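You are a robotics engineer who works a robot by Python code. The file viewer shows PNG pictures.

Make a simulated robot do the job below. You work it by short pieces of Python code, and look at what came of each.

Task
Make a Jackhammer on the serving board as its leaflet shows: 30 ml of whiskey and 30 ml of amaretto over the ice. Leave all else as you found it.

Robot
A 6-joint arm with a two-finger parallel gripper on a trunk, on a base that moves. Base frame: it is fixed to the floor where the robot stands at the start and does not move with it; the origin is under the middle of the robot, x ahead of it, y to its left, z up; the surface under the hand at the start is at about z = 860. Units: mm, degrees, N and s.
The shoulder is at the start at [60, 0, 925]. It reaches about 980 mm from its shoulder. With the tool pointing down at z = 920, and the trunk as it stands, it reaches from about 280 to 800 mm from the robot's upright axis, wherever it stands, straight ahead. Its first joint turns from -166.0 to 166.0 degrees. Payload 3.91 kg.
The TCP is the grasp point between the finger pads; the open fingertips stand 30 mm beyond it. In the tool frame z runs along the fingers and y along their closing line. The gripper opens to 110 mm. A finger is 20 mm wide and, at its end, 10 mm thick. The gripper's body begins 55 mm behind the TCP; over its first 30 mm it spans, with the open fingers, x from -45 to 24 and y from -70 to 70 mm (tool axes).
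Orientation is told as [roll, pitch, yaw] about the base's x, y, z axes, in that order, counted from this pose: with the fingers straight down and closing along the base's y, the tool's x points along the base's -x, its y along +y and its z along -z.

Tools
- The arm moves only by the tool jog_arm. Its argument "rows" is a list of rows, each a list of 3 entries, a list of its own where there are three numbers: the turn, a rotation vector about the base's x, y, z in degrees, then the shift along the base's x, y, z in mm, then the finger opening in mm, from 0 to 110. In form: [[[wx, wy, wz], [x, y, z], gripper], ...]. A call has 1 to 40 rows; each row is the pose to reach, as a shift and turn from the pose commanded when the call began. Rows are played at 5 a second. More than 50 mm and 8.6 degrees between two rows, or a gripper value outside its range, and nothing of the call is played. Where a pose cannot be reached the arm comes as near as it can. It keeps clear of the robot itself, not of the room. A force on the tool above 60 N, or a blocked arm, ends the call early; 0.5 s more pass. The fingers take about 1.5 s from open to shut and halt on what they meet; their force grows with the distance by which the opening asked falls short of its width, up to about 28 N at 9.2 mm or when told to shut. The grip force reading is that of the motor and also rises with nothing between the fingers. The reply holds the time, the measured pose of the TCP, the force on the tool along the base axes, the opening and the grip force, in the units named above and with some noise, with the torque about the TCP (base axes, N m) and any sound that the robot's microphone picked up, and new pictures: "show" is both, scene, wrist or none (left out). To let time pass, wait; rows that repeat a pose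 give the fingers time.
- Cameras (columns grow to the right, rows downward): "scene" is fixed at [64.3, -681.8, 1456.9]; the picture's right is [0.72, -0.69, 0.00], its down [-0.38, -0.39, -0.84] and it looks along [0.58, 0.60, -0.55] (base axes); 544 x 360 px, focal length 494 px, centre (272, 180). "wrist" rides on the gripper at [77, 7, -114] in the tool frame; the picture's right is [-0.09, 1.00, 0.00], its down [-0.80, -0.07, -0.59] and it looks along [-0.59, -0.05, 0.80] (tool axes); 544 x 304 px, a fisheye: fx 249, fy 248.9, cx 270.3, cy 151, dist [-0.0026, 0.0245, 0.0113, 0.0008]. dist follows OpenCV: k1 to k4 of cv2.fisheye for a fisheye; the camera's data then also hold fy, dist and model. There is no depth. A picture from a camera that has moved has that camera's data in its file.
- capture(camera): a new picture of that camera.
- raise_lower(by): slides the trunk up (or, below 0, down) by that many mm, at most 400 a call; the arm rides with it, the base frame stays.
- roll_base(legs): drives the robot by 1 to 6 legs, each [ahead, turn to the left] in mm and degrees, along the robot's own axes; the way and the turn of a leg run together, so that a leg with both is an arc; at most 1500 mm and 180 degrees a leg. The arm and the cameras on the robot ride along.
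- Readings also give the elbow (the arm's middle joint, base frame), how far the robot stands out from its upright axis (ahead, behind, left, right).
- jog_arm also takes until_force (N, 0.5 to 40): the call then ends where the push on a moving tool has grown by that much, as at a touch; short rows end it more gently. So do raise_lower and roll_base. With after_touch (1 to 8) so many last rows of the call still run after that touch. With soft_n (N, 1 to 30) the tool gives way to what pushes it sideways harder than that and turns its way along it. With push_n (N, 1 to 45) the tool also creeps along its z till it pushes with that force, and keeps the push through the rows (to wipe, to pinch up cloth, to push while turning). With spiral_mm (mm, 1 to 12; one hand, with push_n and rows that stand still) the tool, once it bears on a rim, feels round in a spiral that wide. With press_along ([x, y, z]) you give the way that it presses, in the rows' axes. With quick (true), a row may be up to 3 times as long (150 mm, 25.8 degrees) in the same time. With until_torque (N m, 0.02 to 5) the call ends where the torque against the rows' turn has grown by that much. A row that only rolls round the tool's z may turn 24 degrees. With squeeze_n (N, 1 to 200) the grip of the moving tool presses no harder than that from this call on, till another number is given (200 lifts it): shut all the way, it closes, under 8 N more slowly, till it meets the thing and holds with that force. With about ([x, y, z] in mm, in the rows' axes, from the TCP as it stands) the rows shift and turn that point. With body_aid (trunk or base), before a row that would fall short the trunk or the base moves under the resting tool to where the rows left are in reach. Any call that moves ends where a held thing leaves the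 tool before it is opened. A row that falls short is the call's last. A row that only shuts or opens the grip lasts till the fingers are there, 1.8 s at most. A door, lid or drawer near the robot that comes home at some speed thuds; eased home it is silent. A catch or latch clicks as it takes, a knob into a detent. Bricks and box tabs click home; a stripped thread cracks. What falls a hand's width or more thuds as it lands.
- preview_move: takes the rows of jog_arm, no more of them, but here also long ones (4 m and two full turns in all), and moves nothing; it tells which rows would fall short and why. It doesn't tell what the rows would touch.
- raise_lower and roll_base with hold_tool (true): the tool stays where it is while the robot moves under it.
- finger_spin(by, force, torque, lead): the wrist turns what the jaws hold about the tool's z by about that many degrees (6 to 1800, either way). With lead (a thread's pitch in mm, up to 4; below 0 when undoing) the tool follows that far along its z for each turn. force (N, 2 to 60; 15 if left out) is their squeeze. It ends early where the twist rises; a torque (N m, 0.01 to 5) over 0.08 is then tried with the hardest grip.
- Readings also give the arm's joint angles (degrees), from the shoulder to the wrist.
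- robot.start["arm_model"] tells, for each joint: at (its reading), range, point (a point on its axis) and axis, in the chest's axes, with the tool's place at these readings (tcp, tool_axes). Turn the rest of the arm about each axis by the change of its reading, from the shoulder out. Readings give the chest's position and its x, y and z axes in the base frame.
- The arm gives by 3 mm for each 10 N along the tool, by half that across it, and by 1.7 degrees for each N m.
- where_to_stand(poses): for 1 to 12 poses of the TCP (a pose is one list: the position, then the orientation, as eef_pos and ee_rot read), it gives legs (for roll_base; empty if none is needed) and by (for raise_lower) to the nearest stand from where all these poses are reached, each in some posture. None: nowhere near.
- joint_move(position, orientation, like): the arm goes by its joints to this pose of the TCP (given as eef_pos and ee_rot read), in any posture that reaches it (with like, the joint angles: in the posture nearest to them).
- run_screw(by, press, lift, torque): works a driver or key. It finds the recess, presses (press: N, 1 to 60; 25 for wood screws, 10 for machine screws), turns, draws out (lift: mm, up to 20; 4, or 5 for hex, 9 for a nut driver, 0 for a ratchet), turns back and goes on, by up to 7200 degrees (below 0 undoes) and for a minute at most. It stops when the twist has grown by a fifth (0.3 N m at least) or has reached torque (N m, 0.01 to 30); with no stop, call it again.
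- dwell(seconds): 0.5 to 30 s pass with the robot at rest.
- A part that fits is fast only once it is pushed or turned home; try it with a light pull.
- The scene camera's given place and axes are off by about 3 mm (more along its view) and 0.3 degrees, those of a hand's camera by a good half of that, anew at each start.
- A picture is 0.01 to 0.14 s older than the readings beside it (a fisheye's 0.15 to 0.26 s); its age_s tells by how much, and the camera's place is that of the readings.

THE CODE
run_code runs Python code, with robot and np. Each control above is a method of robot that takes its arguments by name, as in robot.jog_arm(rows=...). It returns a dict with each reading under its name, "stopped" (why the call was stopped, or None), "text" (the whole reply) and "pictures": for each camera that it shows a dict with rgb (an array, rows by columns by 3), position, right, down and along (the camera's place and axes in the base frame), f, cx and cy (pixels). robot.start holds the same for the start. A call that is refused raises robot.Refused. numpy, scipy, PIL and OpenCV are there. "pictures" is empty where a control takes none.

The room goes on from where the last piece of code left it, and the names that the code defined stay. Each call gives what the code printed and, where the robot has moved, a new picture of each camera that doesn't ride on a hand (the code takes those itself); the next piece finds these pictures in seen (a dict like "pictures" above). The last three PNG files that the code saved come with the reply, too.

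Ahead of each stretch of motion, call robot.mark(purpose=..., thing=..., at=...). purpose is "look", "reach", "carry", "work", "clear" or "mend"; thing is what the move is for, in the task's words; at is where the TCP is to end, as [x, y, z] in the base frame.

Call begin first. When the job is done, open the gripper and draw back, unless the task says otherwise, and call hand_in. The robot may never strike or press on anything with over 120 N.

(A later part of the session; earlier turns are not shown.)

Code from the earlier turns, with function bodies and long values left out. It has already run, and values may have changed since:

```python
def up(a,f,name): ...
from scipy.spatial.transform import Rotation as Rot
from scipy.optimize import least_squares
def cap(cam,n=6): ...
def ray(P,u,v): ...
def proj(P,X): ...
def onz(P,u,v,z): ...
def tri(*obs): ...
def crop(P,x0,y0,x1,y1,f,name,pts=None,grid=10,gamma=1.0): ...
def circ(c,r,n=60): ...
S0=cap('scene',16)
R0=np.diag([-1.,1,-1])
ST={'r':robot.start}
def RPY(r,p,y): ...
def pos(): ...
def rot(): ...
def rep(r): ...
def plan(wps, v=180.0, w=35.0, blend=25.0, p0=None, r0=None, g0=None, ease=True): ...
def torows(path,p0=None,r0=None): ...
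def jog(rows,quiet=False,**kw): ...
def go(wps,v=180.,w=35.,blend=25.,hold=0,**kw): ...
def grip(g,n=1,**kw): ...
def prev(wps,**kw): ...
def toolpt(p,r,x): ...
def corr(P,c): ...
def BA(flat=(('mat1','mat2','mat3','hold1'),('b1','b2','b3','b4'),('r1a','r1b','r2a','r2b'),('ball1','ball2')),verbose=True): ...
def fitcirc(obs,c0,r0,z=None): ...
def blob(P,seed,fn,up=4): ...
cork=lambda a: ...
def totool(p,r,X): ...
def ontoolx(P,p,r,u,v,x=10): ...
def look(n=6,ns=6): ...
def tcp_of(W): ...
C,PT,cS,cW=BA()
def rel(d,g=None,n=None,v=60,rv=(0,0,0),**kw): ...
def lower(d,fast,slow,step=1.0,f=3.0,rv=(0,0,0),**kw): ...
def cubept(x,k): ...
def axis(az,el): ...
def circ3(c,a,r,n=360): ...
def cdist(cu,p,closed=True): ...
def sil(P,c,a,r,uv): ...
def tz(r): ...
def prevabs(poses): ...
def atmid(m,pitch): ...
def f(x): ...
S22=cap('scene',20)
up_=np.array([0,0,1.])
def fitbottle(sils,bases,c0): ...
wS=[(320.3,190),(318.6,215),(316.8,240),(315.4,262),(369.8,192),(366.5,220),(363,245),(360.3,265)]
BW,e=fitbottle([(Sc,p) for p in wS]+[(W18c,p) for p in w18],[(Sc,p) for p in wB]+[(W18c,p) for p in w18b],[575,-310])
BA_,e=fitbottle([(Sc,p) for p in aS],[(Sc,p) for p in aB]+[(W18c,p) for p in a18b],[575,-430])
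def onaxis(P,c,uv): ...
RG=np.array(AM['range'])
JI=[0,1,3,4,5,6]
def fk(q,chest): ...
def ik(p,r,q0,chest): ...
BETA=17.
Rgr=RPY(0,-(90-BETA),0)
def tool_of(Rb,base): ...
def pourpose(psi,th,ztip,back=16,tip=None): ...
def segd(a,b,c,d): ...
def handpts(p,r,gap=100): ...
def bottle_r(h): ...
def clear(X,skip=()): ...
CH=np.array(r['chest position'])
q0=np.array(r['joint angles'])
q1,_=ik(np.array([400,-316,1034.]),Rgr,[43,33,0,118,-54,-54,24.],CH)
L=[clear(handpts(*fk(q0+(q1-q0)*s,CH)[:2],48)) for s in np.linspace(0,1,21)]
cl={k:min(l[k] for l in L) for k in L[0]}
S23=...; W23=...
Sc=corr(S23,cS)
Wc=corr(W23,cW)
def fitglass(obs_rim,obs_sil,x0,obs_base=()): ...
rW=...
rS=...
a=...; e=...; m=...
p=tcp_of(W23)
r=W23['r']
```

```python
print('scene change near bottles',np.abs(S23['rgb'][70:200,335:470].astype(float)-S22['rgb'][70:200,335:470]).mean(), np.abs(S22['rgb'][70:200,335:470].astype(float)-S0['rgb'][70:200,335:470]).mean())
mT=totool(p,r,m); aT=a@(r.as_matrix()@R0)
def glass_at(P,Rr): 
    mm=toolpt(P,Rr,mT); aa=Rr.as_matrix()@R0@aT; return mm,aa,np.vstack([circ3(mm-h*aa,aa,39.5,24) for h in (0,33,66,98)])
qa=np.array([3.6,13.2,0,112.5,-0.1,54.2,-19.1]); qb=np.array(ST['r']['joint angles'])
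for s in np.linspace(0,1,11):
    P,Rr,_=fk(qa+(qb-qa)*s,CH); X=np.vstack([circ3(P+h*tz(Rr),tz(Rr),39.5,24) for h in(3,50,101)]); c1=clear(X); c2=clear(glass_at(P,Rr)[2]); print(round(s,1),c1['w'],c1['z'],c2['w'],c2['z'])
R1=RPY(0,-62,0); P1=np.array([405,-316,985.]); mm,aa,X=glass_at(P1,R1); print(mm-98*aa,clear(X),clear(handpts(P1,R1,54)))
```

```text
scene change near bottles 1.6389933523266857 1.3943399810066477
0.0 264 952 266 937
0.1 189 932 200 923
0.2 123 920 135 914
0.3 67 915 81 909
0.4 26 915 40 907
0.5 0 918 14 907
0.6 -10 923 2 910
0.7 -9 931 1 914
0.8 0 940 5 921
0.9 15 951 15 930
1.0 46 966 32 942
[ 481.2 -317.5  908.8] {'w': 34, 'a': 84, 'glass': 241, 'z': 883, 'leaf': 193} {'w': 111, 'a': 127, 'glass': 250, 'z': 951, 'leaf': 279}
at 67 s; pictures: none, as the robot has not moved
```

```python
robot.mark(purpose='mend',thing='glass',at=[405,-316,980])
r=go([([405,-316,980],R1)],v=50,w=12)
if r['stopped'] is None and r['contact_force'][2]<-2:
    grip(54,n=3)
W24,S24=look(6,8); Sc=corr(S24,cS); Wc=corr(W24,cW)
crop(Sc,215,200,345,320,9,'a.png',gamma=0.7)
crop(Wc,180,0,350,190,7,'b.png',gamma=0.6)
```

```text
{'t': 68.5, 'eef_pos': [405.5, -316.1, 979.1], 'ee_rot': [-0.1, -62.3, 0.1], 'contact_force': [-0.3, -0.6, -4.0], 'moment': [-0.02, 0.16, -0.02], 'finger_gap': 46.7, 'finger_force': 0.0, 'joint angles': [48.9, 28.9, 0.0, 125.9, -63.6, -48.1, 25.4], 'stopped': None}
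   ["joints allow a turn about the tool's z of: [140.0, -190.0]"]
{'t': 74.1, 'eef_pos': [405.7, -315.7, 979.6], 'ee_rot': [-0.1, -62.0, 0.1], 'contact_force': [0.8, -1.2, -3.3], 'moment': [0.01, 0.2, -0.03], 'finger_gap': 48.0, 'finger_force': 0.1, 'joint angles': [48.8, 28.7, 0.0, 125.9, -63.9, -47.6, 25.8], 'stopped': None}
   ['mean force: [0.05, -0.06, -3.93]', "joints allow a turn about the tool's z of: [140.0, -190.0]"]
cam in tool [  78.1    6.9 -116.1] cam [ 266.5 -308.8  965.2]
at 74 s; pictures: scene, a.png, b.png
```

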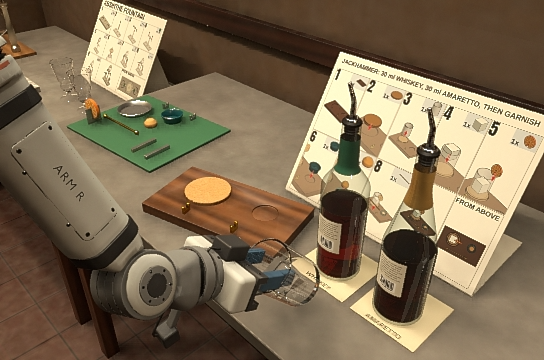

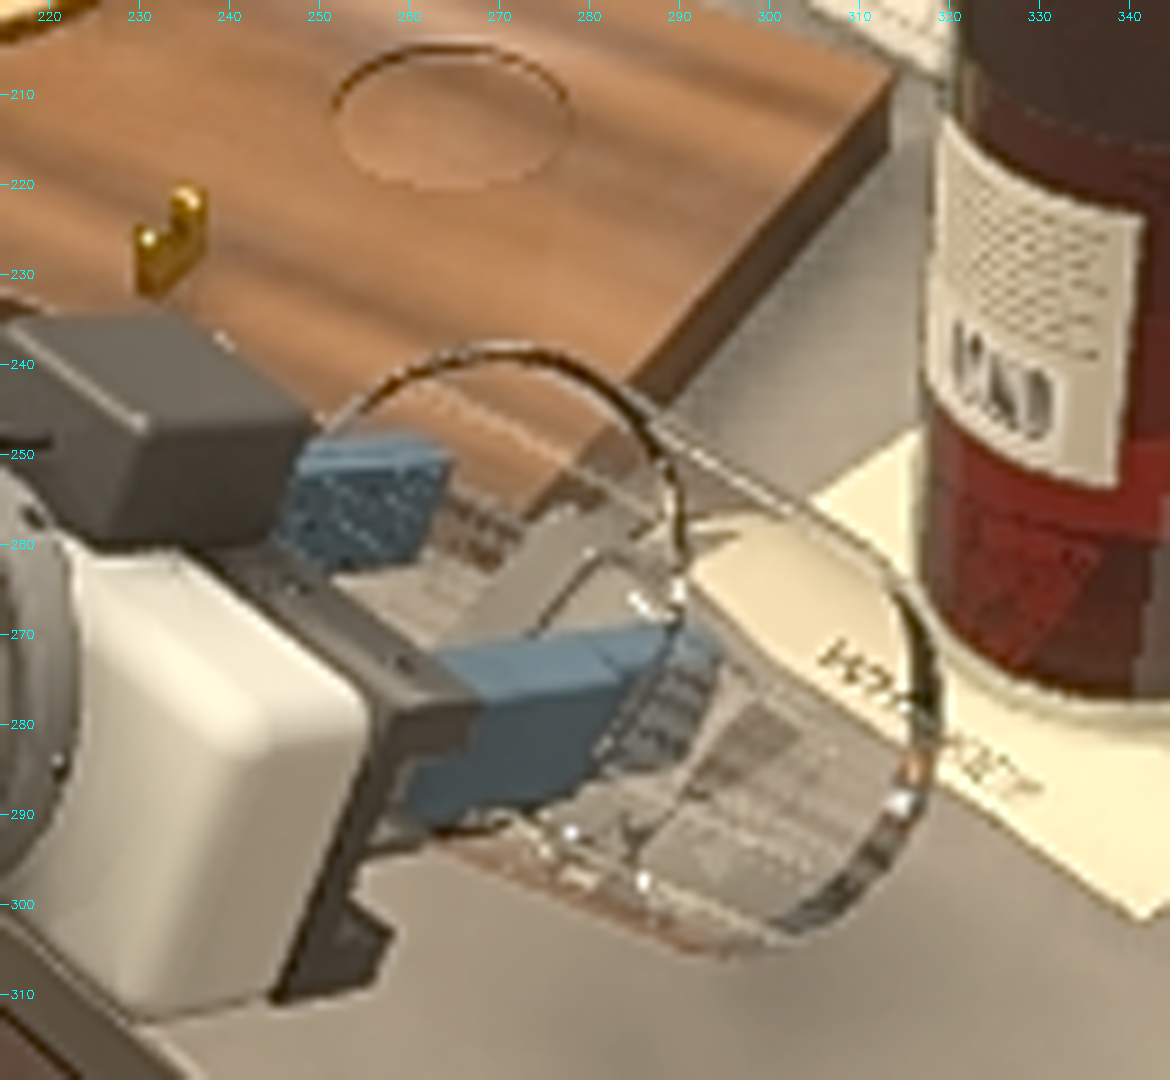

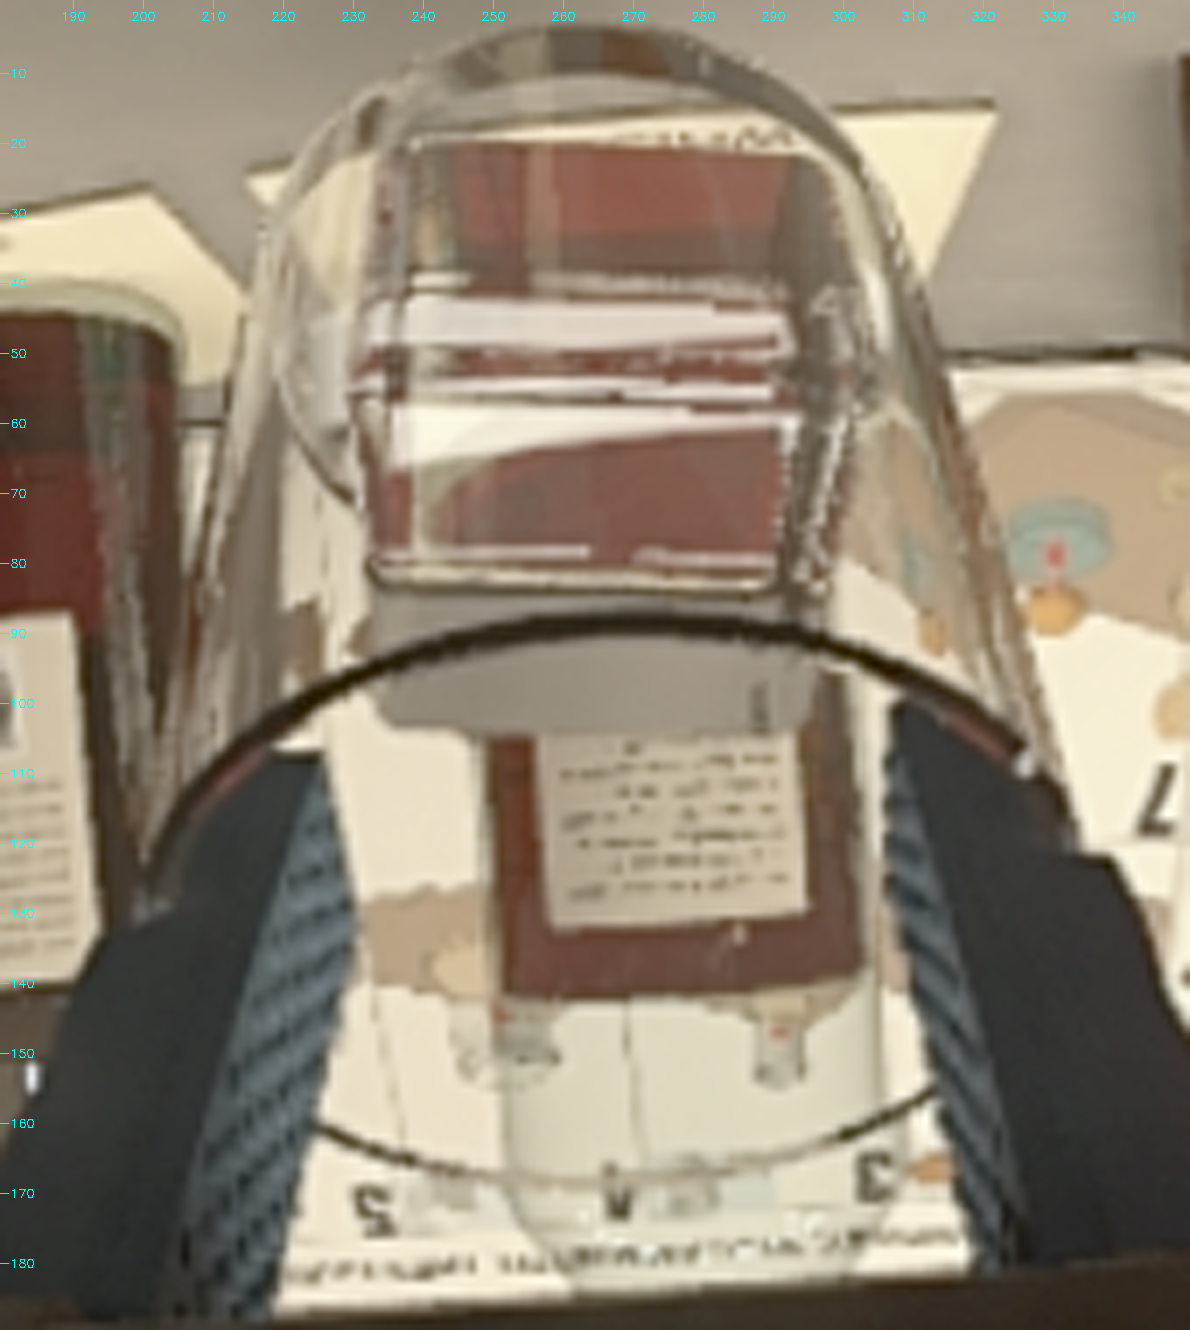

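```python
rW=[(200.7,124),(205,114),(215,105.5),(230,96.7),(247,91),(270,88.2),(290,90),(308,95.7),(320,102.3),(225.5,161),(243,166.3),(265,168.6),(290,165),(303,160.5),(312.5,155.5)]
rS=[(255,245),(261,240.7),(270,238.4),(279,240.7),(286,246),(289.6,254),(290.3,262),(288.5,271),(285,277.5),(281,283),(270,291),(262,292.3)]
m,a,e=fitglass([(Wc,rW),(Sc,rS)],[(Wc,[(213.5,48),(208,77),(202.5,105),(311,43),(319,69),(327,95)])],([412,-316,975],axis(180,48)),[(Wc,[(228,16),(244,6),(263,2.8),(283,7),(298,17.5)]),(Sc,[(316,265),(319,277),(317,289),(310,299),(302,304)])])
p=tcp_of(W24); r=W24['r']; mT=totool(p,r,m); aT=a@(r.as_matrix()@R0); print(m,a,e,mT,np.round(aT,3).tolist(),np.degrees(np.arctan2(-aT[0],-aT[2])))
DR=np.degrees(np.arctan2(-aT[0],-aT[2]))
def atbase(b,pitch,yaw):
    Rr=RPY(0,pitch,yaw); M=Rr.as_matrix()@R0; return (np.array(b,float)-M@(mT-98*aT),Rr)
b0=m-98*a; print(b0)
for yend in (60,80):
    wps=[atbase([476,-300,893],-40,15),atbase([480,-262,912],-DR,38),atbase([560,-130,918],-DR,(38+yend)/2),atbase([545,-3.5,905],-DR,yend)]
    q=np.array(ST['r']['joint angles'])
    for i,(pp,rr,g) in enumerate(plan(wps,v=90,w=22,blend=20)):
        q,e=ik(pp,rr,q,CH); X=glass_at(pp,rr)[2]
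        if i%2: c=clear(X); print(pp,rr.as_euler('xyz',degrees=True),q,round(e,1),c['w'],c['z'],X[-24:].mean(0),clear(handpts(pp,rr,48))['w'])
```

```text
[ 413.8 -315.4  977.1] [-0.7  0.   0.8] 0.9842881880079568 [-2.4 -0.6 11.1] [-0.356, 0.013, -0.934] 20.85834669044239
[ 478.3 -316.7  903.3]
[ 410.5 -314.6  981.7] [ -0.8 -58.5   3.1] [ 48.1  28.3   0.  123.5 -70.3 -44.1  30.9] 0.0 33 876 [ 481.1 -314.2  900.4] 104
[ 420.3 -312.4  985.9] [ -1.2 -51.3   8.2] [ 46.5  27.5   0.  118.7 -86.3 -38.8  44.4] 0.0 31 876 [ 480.1 -307.8  896.4] 93
[ 430.1 -310.1  990.1] [ -0.6 -44.2  12.6] [  44.7   27.6    0.   113.3 -104.9  -36.9   60.5] 0.0 32 878 [ 477.8 -302.6  893.8] 82
[ 440.4 -303.5  995.7] [ -0.5 -37.7  18.1] [  42.4   28.     0.   108.2 -121.6  -38.3   74. ] 0.0 33 883 [ 476.5 -294.6  894.7] 69
[ 451.4 -290.6 1003.5] [ -1.1 -32.2  25. ] [  39.6   28.3    0.   103.8 -134.4  -41.4   82.4] 0.0 34 892 [ 477.6 -282.6  899.4] 55
[ 462.4 -277.7 1011.4] [ -0.9 -26.6  31.5] [  36.6   29.1    0.    99.2 -145.2  -45.8   88.8] 0.0 36 901 [ 478.7 -271.9  905.1] 44
[ 474.  -263.7 1018.7] [ -0.1 -21.4  37.5] [  33.5   30.2    0.    94.6 -153.6  -50.9   93. ] 0.0 38 911 [ 481.1 -261.   911.3] 38
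[ 491.7 -235.5 1020.8] [  0.  -20.9  40.4] [  30.    30.6    0.    93.4 -154.7  -51.6   94.4] 0.0 41 913 [ 497.6 -232.9  913.3] 42
[ 510.2 -205.4 1022.2] [  0.  -20.9  42.9] [  26.6   31.2    0.    92.2 -154.9  -51.8   95.6] 0.0 54 914 [ 516.  -202.6  914.7] 54
[ 528.7 -175.4 1023.6] [  0.  -20.9  45.5] [  23.2   32.     0.    90.5 -155.2  -52.3   96.9] 0.0 74 916 [ 534.4 -172.3  916.1] 63
[ 547.1 -145.3 1024.9] [  0.  -20.9  48. ] [  19.9   33.1    0.    88.4 -155.6  -53.    98.2] 0.0 99 917 [ 552.7 -142.   917.4] 76
[ 552.1 -112.3 1023.3] [  0.  -20.9  50.8] [  16.8   32.9    0.    89.  -155.5  -52.5   98.2] 0.0 131 915 [ 557.5 -108.7  915.8] 106
[ 548.1  -77.4 1019.7] [  0.  -20.9  53.9] [  13.7   31.9    0.    91.3 -155.   -51.3   97.5] 0.0 166 912 [553.3 -73.5 912.2] 136
[ 544.2  -42.5 1016.1] [  0.  -20.9  57. ] [  10.5   31.2    0.    93.2 -154.6  -50.2   97. ] 0.0 202 908 [549.2 -38.3 908.6] 164
[ 540.7  -12.2 1012.9] [  0.  -20.9  59.6] [   7.7   30.8    0.    94.5 -154.3  -49.3   96.8] 0.0 233 905 [545.5  -7.8 905.4] 185
[ 410.5 -314.6  981.7] [ -0.8 -58.5   3.1] [ 48.1  28.3   0.  123.5 -70.3 -44.1  30.9] 0.0 33 876 [ 481.1 -314.2  900.4] 104
[ 420.2 -312.4  985.8] [ -1.2 -51.4   8.2] [ 46.5  27.5   0.  118.7 -86.2 -38.8  44.3] 0.0 31 876 [ 480.1 -307.8  896.4] 93
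[ 430.  -310.1  990. ] [ -0.6 -44.2  12.6] [  44.7   27.6    0.   113.3 -104.8  -36.9   60.4] 0.0 31 878 [ 477.8 -302.6  893.8] 82
[ 440.3 -303.6  995.7] [ -0.5 -37.8  18. ] [  42.4   28.     0.   108.2 -121.5  -38.3   73.9] 0.0 33 883 [ 476.5 -294.7  894.7] 69
[ 451.3 -290.7 1003.5] [ -1.1 -32.2  24.9] [  39.6   28.3    0.   103.9 -134.3  -41.3   82.4] 0.0 34 891 [ 477.6 -282.7  899.4] 55
[ 462.3 -277.9 1011.3] [ -0.9 -26.7  31.4] [  36.6   29.1    0.    99.3 -145.1  -45.8   88.7] 0.0 36 901 [ 478.7 -272.   905. ] 44
[ 473.8 -264.  1018.7] [ -0.1 -21.5  37.6] [  33.5   30.2    0.    94.6 -153.6  -50.9   92.8] 0.0 38 911 [ 481.  -261.2  911.3] 38
[ 491.6 -236.1 1020.8] [  0.  -20.9  42.6] [  30.2   31.     0.    92.8 -154.7  -52.6   92.4] 0.0 41 913 [ 497.5 -233.3  913.3] 43
[ 510.3 -206.2 1022.2] [  0.  -20.9  47.4] [  26.8   31.9    0.    90.9 -155.   -54.    91.5] 0.0 54 914 [ 515.9 -202.9  914.7] 53
[ 528.9 -176.3 1023.5] [  0.  -20.9  52.2] [  23.5   33.1    0.    88.5 -155.3  -55.6   90.6] 0.0 74 916 [ 534.3 -172.6  916.1] 56
[ 547.6 -146.4 1024.9] [  0.  -20.9  57. ] [  20.3   34.7    0.    85.6 -155.7  -57.4   89.8] 0.0 98 917 [ 552.6 -142.2  917.4] 72
[ 553.  -113.6 1023.3] [  0.  -20.9  62.5] [  17.3   34.9    0.    85.4 -155.7  -58.2   87.5] 0.0 131 915 [ 557.5 -108.9  915.8] 90
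[ 549.3  -78.7 1019.7] [  0.  -20.9  68.3] [  14.3   34.4    0.    86.9 -155.5  -58.3   84.4] 0.0 166 912 [553.4 -73.6 912.2] 107
[ 545.7  -43.8 1016.1] [  0.  -20.9  74.2] [  11.1   34.1    0.    88.  -155.4  -58.5   81.6] 0.0 202 908 [549.2 -38.3 908.6] 128
[ 542.5  -13.6 1012.9] [  0.  -20.9  79.3] [   8.3   34.1    0.    88.6 -155.4  -58.8   79.3] 0.0 232 905 [545.5  -7.8 905.4] 150
at 74 s; pictures: none, as the robot has not moved
```

```python
yend=60
wps=[atbase([476,-300,893],-40,15),atbase([480,-262,912],-DR,38),atbase([560,-130,916],-DR,49),atbase([545,-3.5,903],-DR,yend)]
prev(wps,v=90,w=22,blend=20)
robot.mark(purpose='mend',thing='glass',at=atbase([545,-3.5,886],-DR,yend)[0].round().tolist())
r=go(wps,v=90,w=22,blend=20,hold=2)
W25,S25=look(6,8); Sc=corr(S25,cS); Wc=corr(W25,cW)
crop(Sc,165,110,255,220,10,'a.png',gamma=0.8)
crop(Wc,180,0,350,190,7,'b.png',gamma=0.7)
```

```text
every row is in reach
{'t': 80.8, 'eef_pos': [538.9, -8.0, 1011.1], 'ee_rot': [0.0, -21.3, 59.8], 'contact_force': [0.6, 0.6, -3.1], 'moment': [-0.01, 0.03, -0.03], 'finger_gap': 48.0, 'finger_force': 0.1, 'joint angles': [7.4, 30.4, 0.0, 95.3, -153.6, -48.9, 96.1], 'stopped': None}
   ['mean force: [0.34, 0.47, -4.08]', "joints allow a turn about the tool's z of: [70.0, -260.0]"]
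cam in tool [  78.1    7.2 -114.2] cam [ 475.2 -103.1 1089.1]
at 81 s; pictures: scene, a.png, b.png
```

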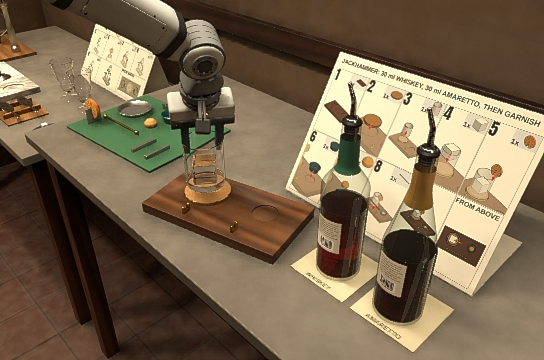

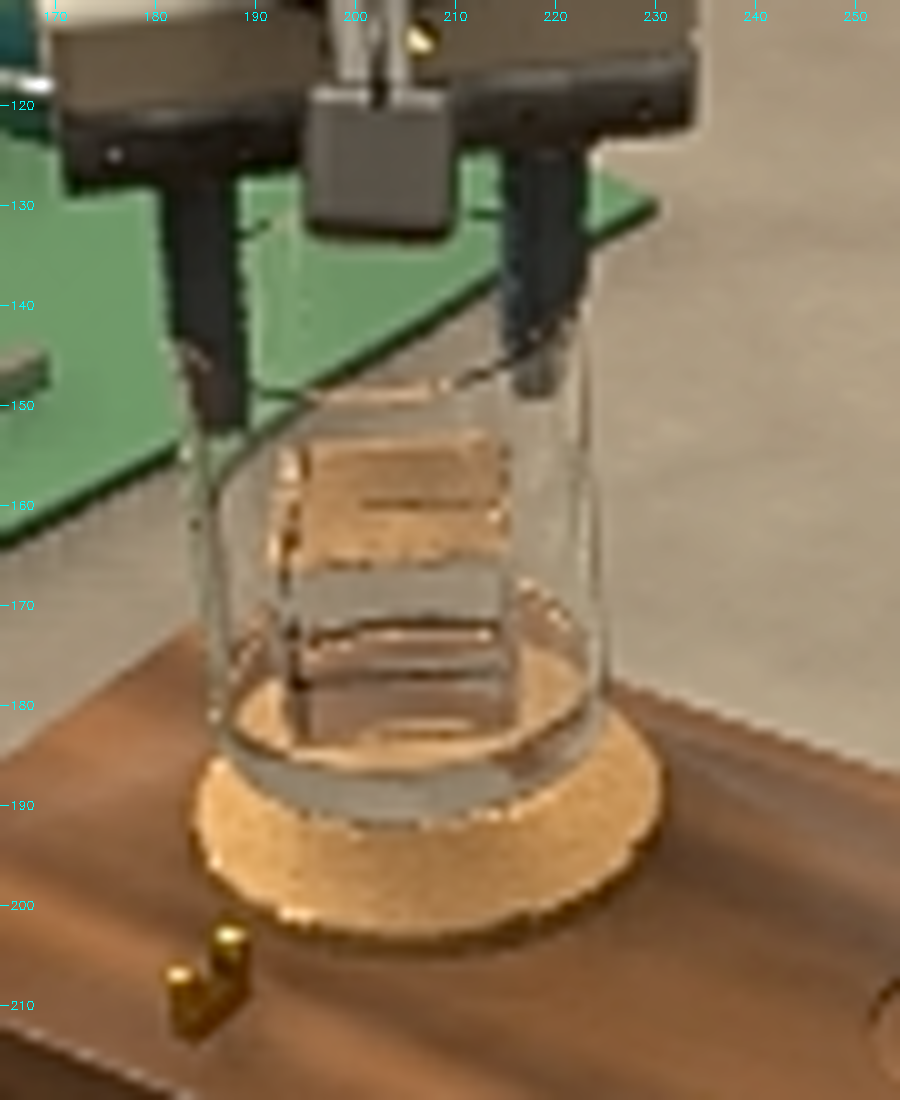

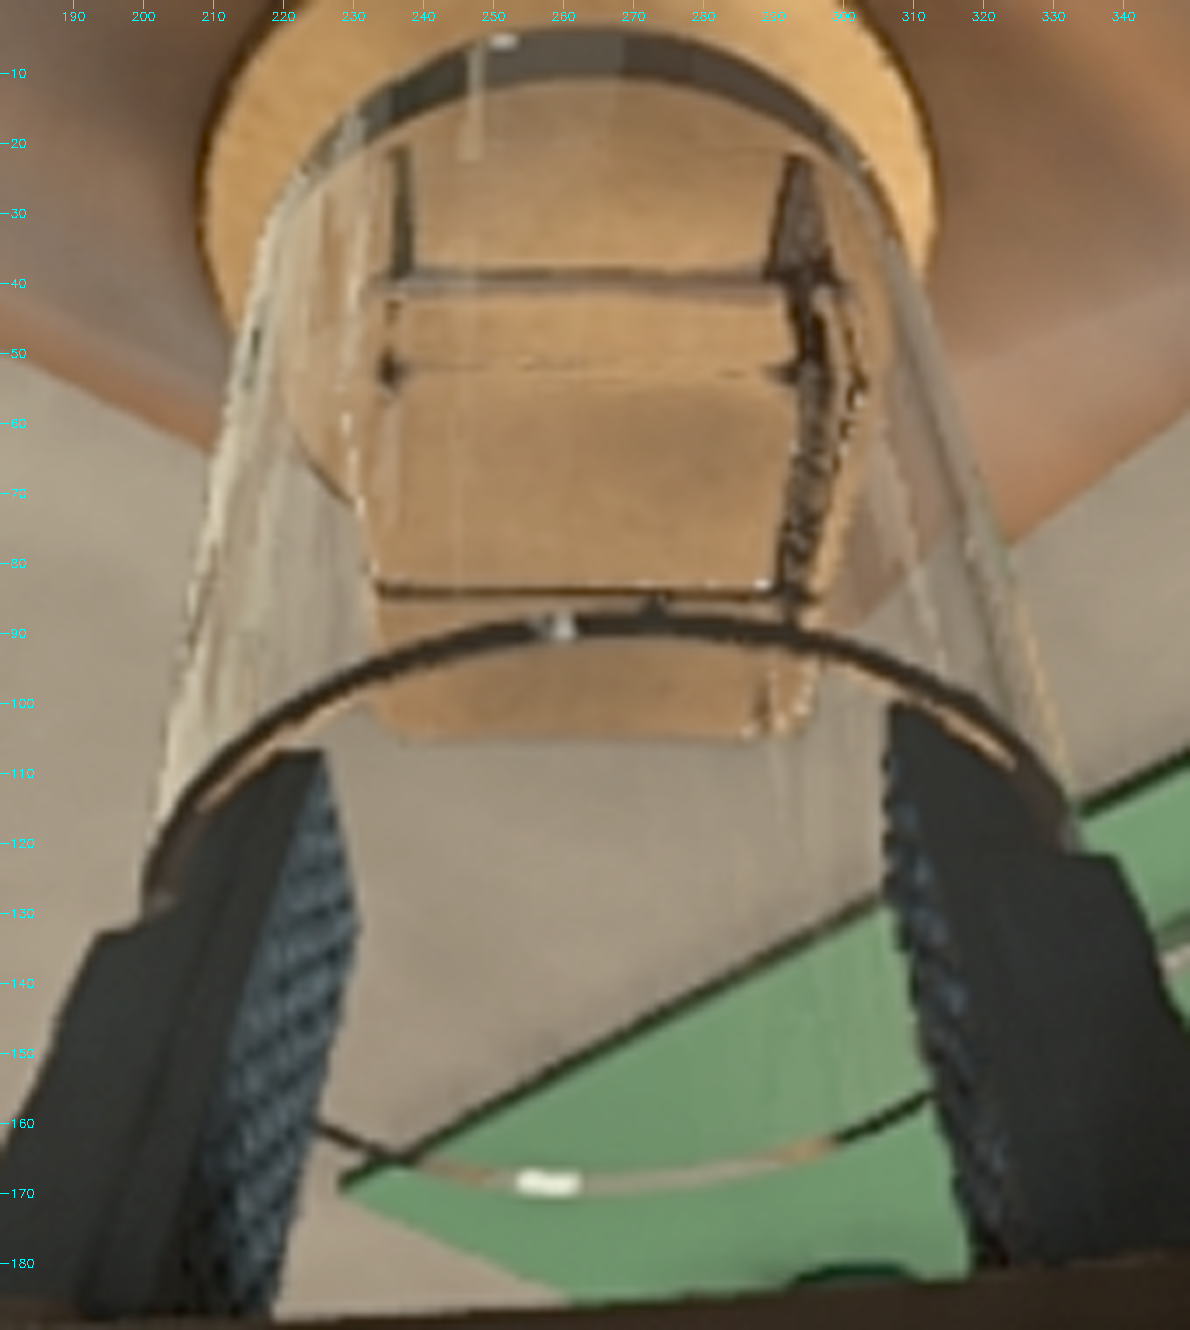

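```python
rW=[(200.7,126),(205,115),(215,105.5),(230,96.7),(247,91),(270,88.2),(290,90),(308,95.7),(320,102.3),(225.5,161),(243,166.3),(265,168.8),(290,165),(303,160.7),(312.5,156)]
rS=[(189,133),(213,130.8),(191,148.7),(200,149.3),(209,148),(216,145.3),(220.5,141.5)]
m,a,e=fitglass([(Wc,rW),(Sc,rS)],[(Wc,[(213.5,48),(208,77),(202.5,105),(311,43),(319,69),(327,95)]),(Sc,[(182.5,152),(185,176),(223.5,150),(225.3,176)])],([545,-3,1001],up_),[(Wc,[(228,16),(244,6.5),(264,3.3),(283,7.3),(298,17.5)]),(Sc,[(188,187),(195,191),(203,192.3),(213,190.7),(221,186.5),(225,181.5)])])
print(m,np.round(a,3).tolist(),e,'base',m-98*a)
cW25=[(222.5,0.5),(213.5,11),(209,22),(208.5,32),(212,44),(299,0.5),(307,10),(312,21),(313.2,30),(311.5,38)]
print('coaster',fitcirc([(Wc,cW25)],[545,-3,886],47.5,z=886))
```

```text
[ 539.6   -4.  1003.4] [-0.024, 0.001, 1.0] 0.6307886556787484 base [542.   -4.  905.5]
coaster (array([543.3,  -3.8,  47.4]), 0.3900022420031687)
at 81 s; pictures: none, as the robot has not moved
```

```python
r=lower([4.3,0.3],13,12,f=5,rv=(0,1.4,0))
if r['stopped'] and 'force' in r['stopped']:
    robot.mark(purpose='clear',thing='glass',at=(pos()+[0,0,40]).round().tolist())
    grip(28)
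    rel([-3,-5,40],v=70,hold=2)
W26,S26=look(6,16); Sc=corr(S26,cS); Wc=corr(W26,cW)
crop(Sc,165,110,255,220,10,'a.png',gamma=0.8)
crop(Wc,180,0,350,190,7,'b.png',gamma=0.7)
```

```text
{'t': 84.0, 'eef_pos': [543.0, -9.2, 990.9], 'ee_rot': [1.0, -20.9, 59.3], 'contact_force': [-0.3, 0.3, 1.2], 'moment': [-0.02, 0.02, 0.02], 'finger_gap': 48.0, 'finger_force': 0.1, 'joint angles': [7.4, 32.8, 0.0, 94.6, -153.3, -48.3, 95.8], 'stopped': "stopped in row 13: the force on the tool changed by as much as was asked; the commanded pose now lies on the row's line, as far along as the tool got"}
   ["joints allow a turn about the tool's z of: [70.0, -260.0]", "stopped in row 13: the force on the tool changed by as much as was asked; the commanded pose now lies on the row's line, as far along as the tool got"]
{'t': 84.7, 'eef_pos': [543.3, -7.0, 990.4], 'ee_rot': [1.1, -20.7, 59.4], 'contact_force': [-0.4, -0.1, 0.3], 'moment': [0.02, 0.01, 0.01], 'finger_gap': 28.4, 'finger_force': 0.1, 'joint angles': [7.2, 32.8, 0.0, 94.5, -153.8, -48.4, 96.3], 'stopped': None}
   ['mean force: [-0.12, 0.37, 0.3]', "joints allow a turn about the tool's z of: [70.0, -260.0]"]
{'t': 86.2, 'eef_pos': [539.9, -13.6, 1032.6], 'ee_rot': [1.1, -20.7, 59.4], 'contact_force': [0.5, -0.5, 0.2], 'moment': [0.0, 0.01, -0.01], 'finger_gap': 28.4, 'finger_force': 0.0, 'joint angles': [7.8, 29.7, 0.0, 92.6, -155.5, -53.1, 98.5], 'stopped': None}
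   ['mean force: [-0.16, -0.03, 0.31]', "joints allow a turn about the tool's z of: [70.0, -270.0]"]
cam in tool [  77.8    6.7 -114.3] cam [ 478.4 -108.7 1112.1]
at 86 s; pictures: scene, a.png, b.png
```

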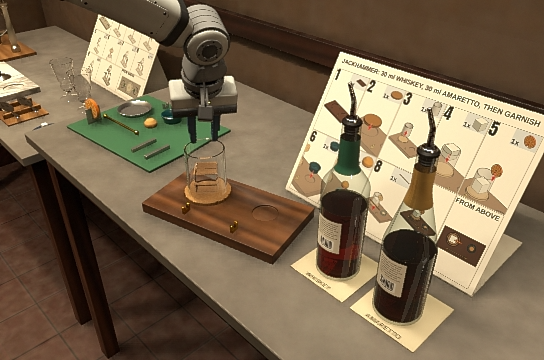

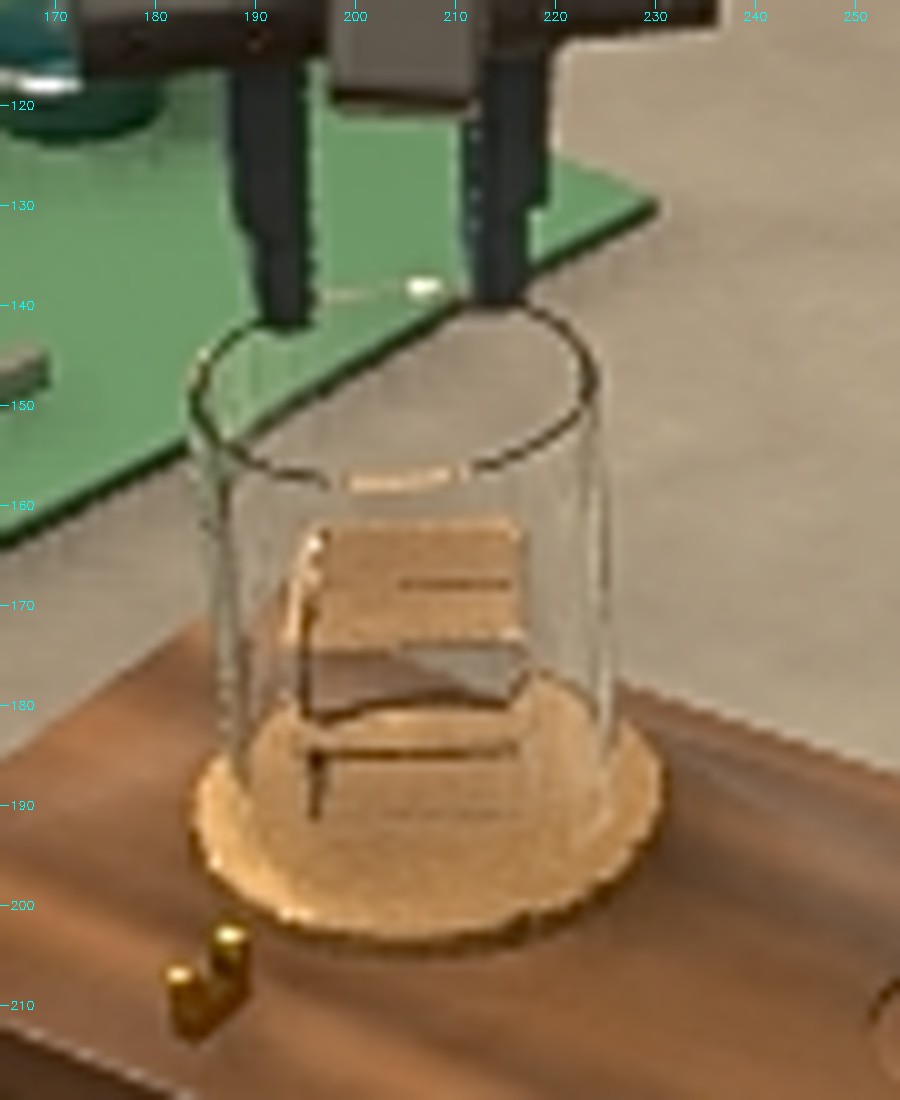

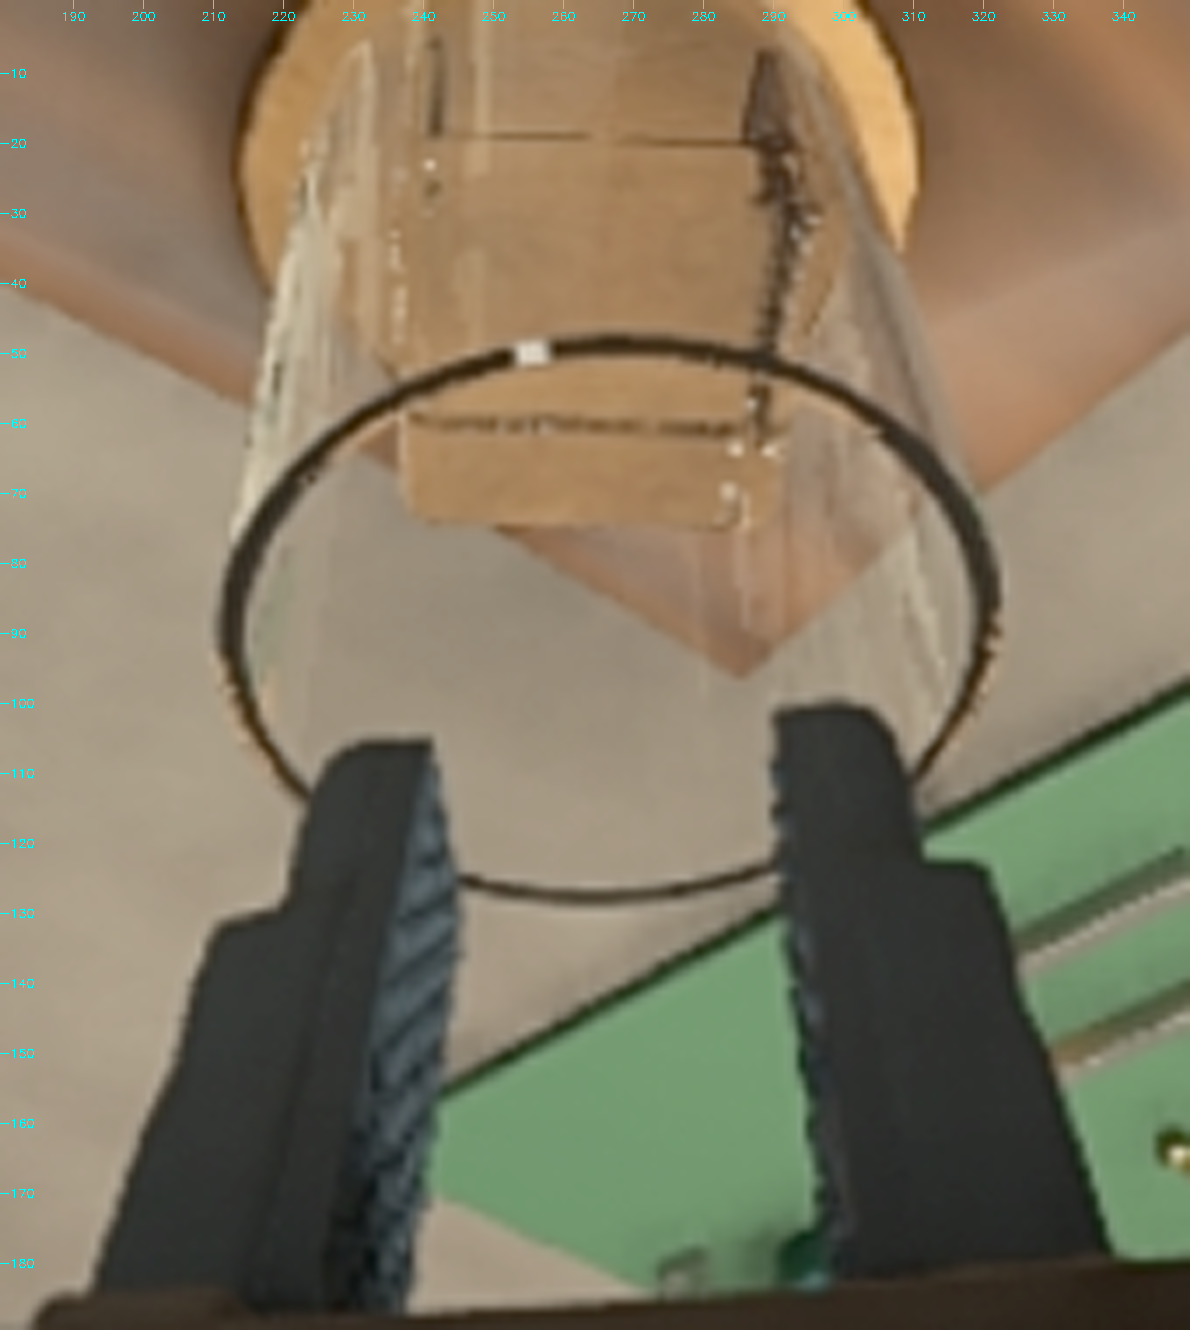

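```python
rS=[(184,149.3),(187,154),(193,156.7),(203,157.8),(213,156.2),(220.5,152),(223.8,147),(221.5,142.5),(207,138.1),(186.3,144.5)]
rW=[(212.3,90),(215,78),(223,66),(236,56),(255,49.8),(270,48.5),(290,51.5),(306,60),(317,72),(321,85),(318.5,98),(311,110),(246,125.5),(265,128),(289,124.3),(222,112),(215,101)]
x,e=fitcirc([(Wc,rW),(Sc,rS)],[544,-4,984],38);print(x,e); GC=x[:2].copy(); RIMZ=x[3]
def checkpath(wps,hand=True,bottle=None,skip=(),every=2,**kw):
    q=np.array(ST['r']['joint angles']); mins={}; path=plan(wps,**kw); bad=0; qs=[]
    for i,(pp,rr,g) in enumerate(path):
        q,e=ik(pp,rr,q,CH); qs.append(q); bad=max(bad,e,np.max(np.maximum(q-RG[:,1],RG[:,0]-q)[JI])+3)
        c=clear(handpts(pp,rr,g if g>0 else 76),skip)
        if bottle is not None: c.update({'b_'+k:v for k,v in clear(bottle(pp,rr),skip).items()})
        for k,v in c.items(): mins[k]=min(mins.get(k,999),v)
    qs=np.array(qs); print(len(path),'rows; limit flag',round(bad,1),mins,'\n qmin',qs.min(0),'qmax',qs.max(0),'step',np.abs(np.diff(qs,axis=0)).max(0))
    return qs
Pw,_=tool_of(RPY(0,0,0),np.array([BW[0],BW[1],861.])); pre=Pw-105*tz(Rgr)
wps=[([500,-110,1045],RPY(0,-32,45),50),([455,-260,1030],RPY(0,-58,14),90),(pre,Rgr,102)]
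qs=checkpath(wps,v=160,w=34,blend=35)
```

```text
[541.7  -5.7  37.6 985.6] 0.5693721307283895
15 rows; limit flag 0.0 {'w': 43, 'a': 55, 'glass': 16, 'z': 947, 'leaf': 191} 
 qmin [   8.8   22.2    0.    93.7 -154.3  -54.1   23.9] qmax [ 43.7  32.8   0.  119.1 -54.6 -41.2  97.5] step [ 4.   2.6  0.   3.4 10.1  3.2  7.4]
at 86 s; pictures: none, as the robot has not moved
```

```python
GC=np.array([542.8,-5.0]); RIMZ=984.7
robot.mark(purpose='reach',thing='whiskey bottle',at=Pw.round().tolist())
go(wps,v=160,w=34,blend=35,hold=2)
W27,S27=look(10,16); Sc=corr(S27,cS); Wc=corr(W27,cW)
crop(Wc,0,0,544,304,3,'a.png',grid=20,gamma=0.8,pts=[circ([BW[0],BW[1],z],BW[2],24) for z in(862,999)]+[circ([BA_[0],BA_[1],z],BA_[2],24) for z in(862,989)])
crop(Wc,190,40,350,190,8,'b.png',gamma=0.7)
```

```text
{'t': 89.8, 'eef_pos': [473.9, -314.4, 1010.5], 'ee_rot': [-0.5, -72.9, 0.7], 'contact_force': [-0.1, 0.7, 0.1], 'moment': [0.01, 0.0, 0.02], 'finger_gap': 100.9, 'finger_force': 0.1, 'joint angles': [43.6, 32.7, 0.0, 119.2, -54.5, -54.3, 23.5], 'stopped': None}
   ['mean force: [-0.28, -0.2, -0.56]', "joints allow a turn about the tool's z of: [140.0, -190.0]"]
cam in tool [  78.9    6.2 -114. ] cam [ 341.7 -308.8  968.6]
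at 90 s; pictures: scene, a.png, b.png
```

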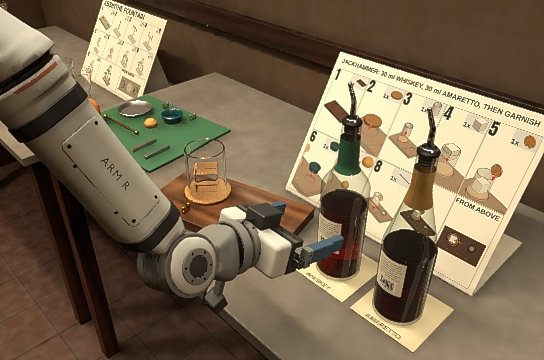

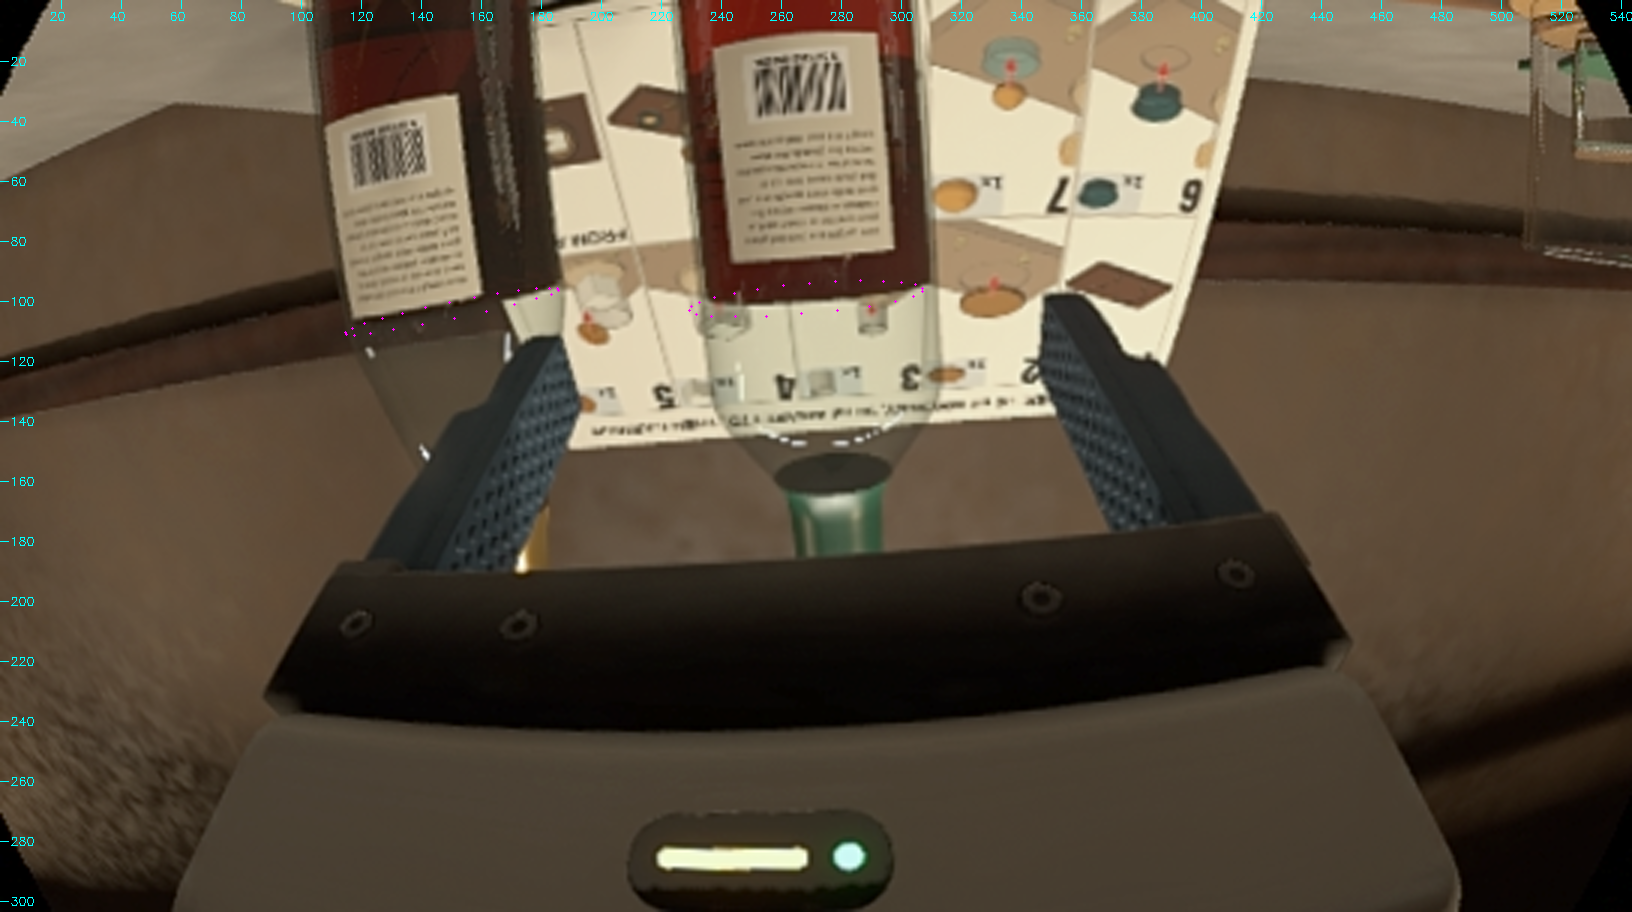

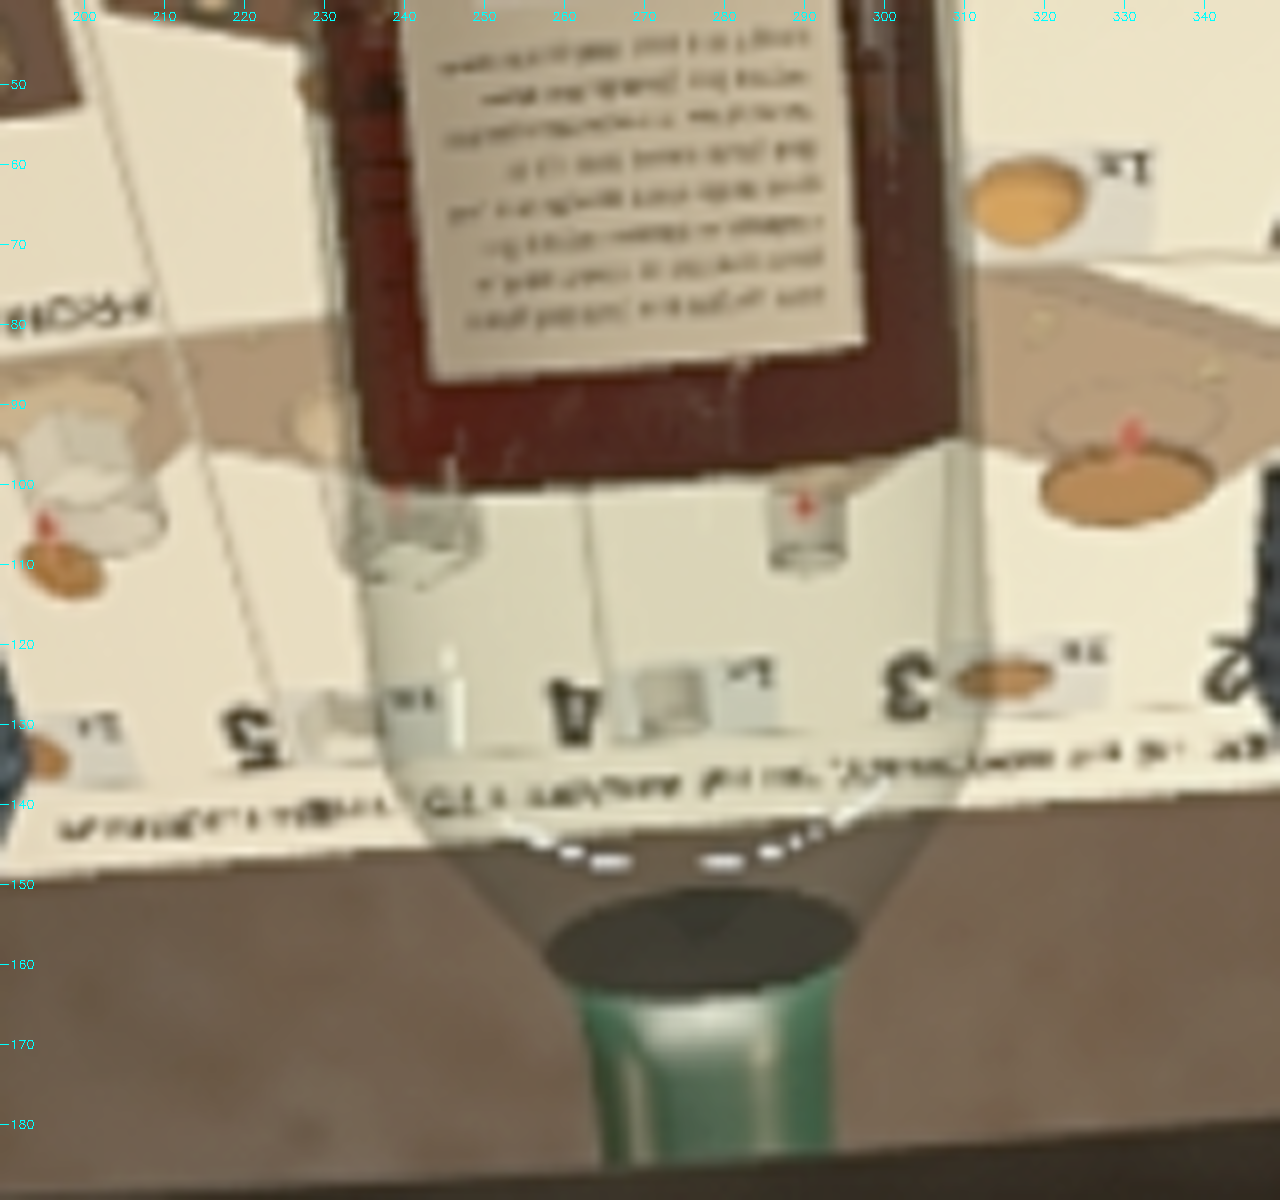

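```python
so=[(227.5,55),(230.5,80),(234,110),(236.8,130),(309,42),(310.7,70),(312,100),(313.2,122)]
si=[(230.5,55),(232.5,75),(234.5,95),(306.5,55),(307.8,72),(309,90)]
x,e=fitbottle([(Wc,p) for p in so],[],[584,-316]); print(x,e)
x,e=fitbottle([(Wc,p) for p in so]+[(Sc,p) for p in wS],[],[584,-316]); print(x,e); BW2=x
print('inner',[round(sil(Wc,np.array([x[0],x[1],900]),up_,0,p)*np.linalg.norm(Wc['position']-[x[0],x[1],900])/249,1) for p in si])
lv=[(240,101),(250,101),(262,100.3),(275,99.4),(288,98.3),(300,96)]
s=least_squares(lambda z:[cdist(proj(Wc,circ([x[0],x[1],z[0]],35,720))[180:540],p) for p in lv],[1000.]); print('level',s.x,s.fun)
print(tcp_of(W27),pos())
```

```text
[ 343.6 -305.7   -0.   861. ] 1.477837799339929e-06
[ 589.7 -312.3   38.9  861. ] 0.2860360318072584
inner [np.float64(36.7), np.float64(36.7), np.float64(36.9), np.float64(36.1), np.float64(36.3), np.float64(36.4)]
level [997.] [-0.7 -0.1  0.2  0.2 -0.1  0.3]
[ 472.8 -314.2 1009.1] [ 473.9 -314.4 1010.5]
at 90 s; pictures: none, as the robot has not moved
```

```python
BWs=np.array([587.5,-312.5,861.]); Pw,_=tool_of(RPY(0,0,0),BWs)
d=Pw-(tcp_of(W27)+pos())/2; print(d)
go([(pos()+d*0.6+[0,d[1]*0.4,0],Rgr,100),(pos()+d,Rgr,94)],v=90,blend=10)
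grip(0)
W28,S28=look(12,12); Sc=corr(S28,cS); Wc=corr(W28,cW)
print(tcp_of(W28))
crop(Wc,0,0,544,304,3,'a.png',grid=20,gamma=0.7)
crop(Sc,250,70,450,300,5,'b.png',gamma=0.8)
```

```text
[105.5   1.8 -29.1]
{'t': 92.5, 'eef_pos': [581.1, -312.9, 982.0], 'ee_rot': [0.4, -73.1, -0.4], 'contact_force': [-0.3, 0.1, 0.2], 'moment': [0.03, 0.0, 0.0], 'finger_gap': 93.9, 'finger_force': 0.1, 'joint angles': [35.7, 43.1, 0.0, 103.2, -49.0, -47.8, 26.0], 'stopped': None}
   ["joints allow a turn about the tool's z of: [140.0, -200.0]"]
{'t': 93.7, 'eef_pos': [580.3, -313.3, 983.1], 'ee_rot': [-0.2, -73.1, 0.1], 'contact_force': [0.2, 2.2, 3.6], 'moment': [-0.04, -0.02, -0.01], 'finger_gap': 75.8, 'finger_force': 27.8, 'joint angles': [35.7, 43.0, 0.0, 103.3, -49.2, -47.9, 26.0], 'stopped': None}
   ['mean force: [0.12, 2.17, 1.96]', "joints allow a turn about the tool's z of: [140.0, -200.0]"]
cam in tool [  77.6    5.  -114.1] cam [ 448.6 -308.1  942. ]
[ 579.5 -314.3  982.9]
at 94 s; pictures: scene, a.png, b.png
```

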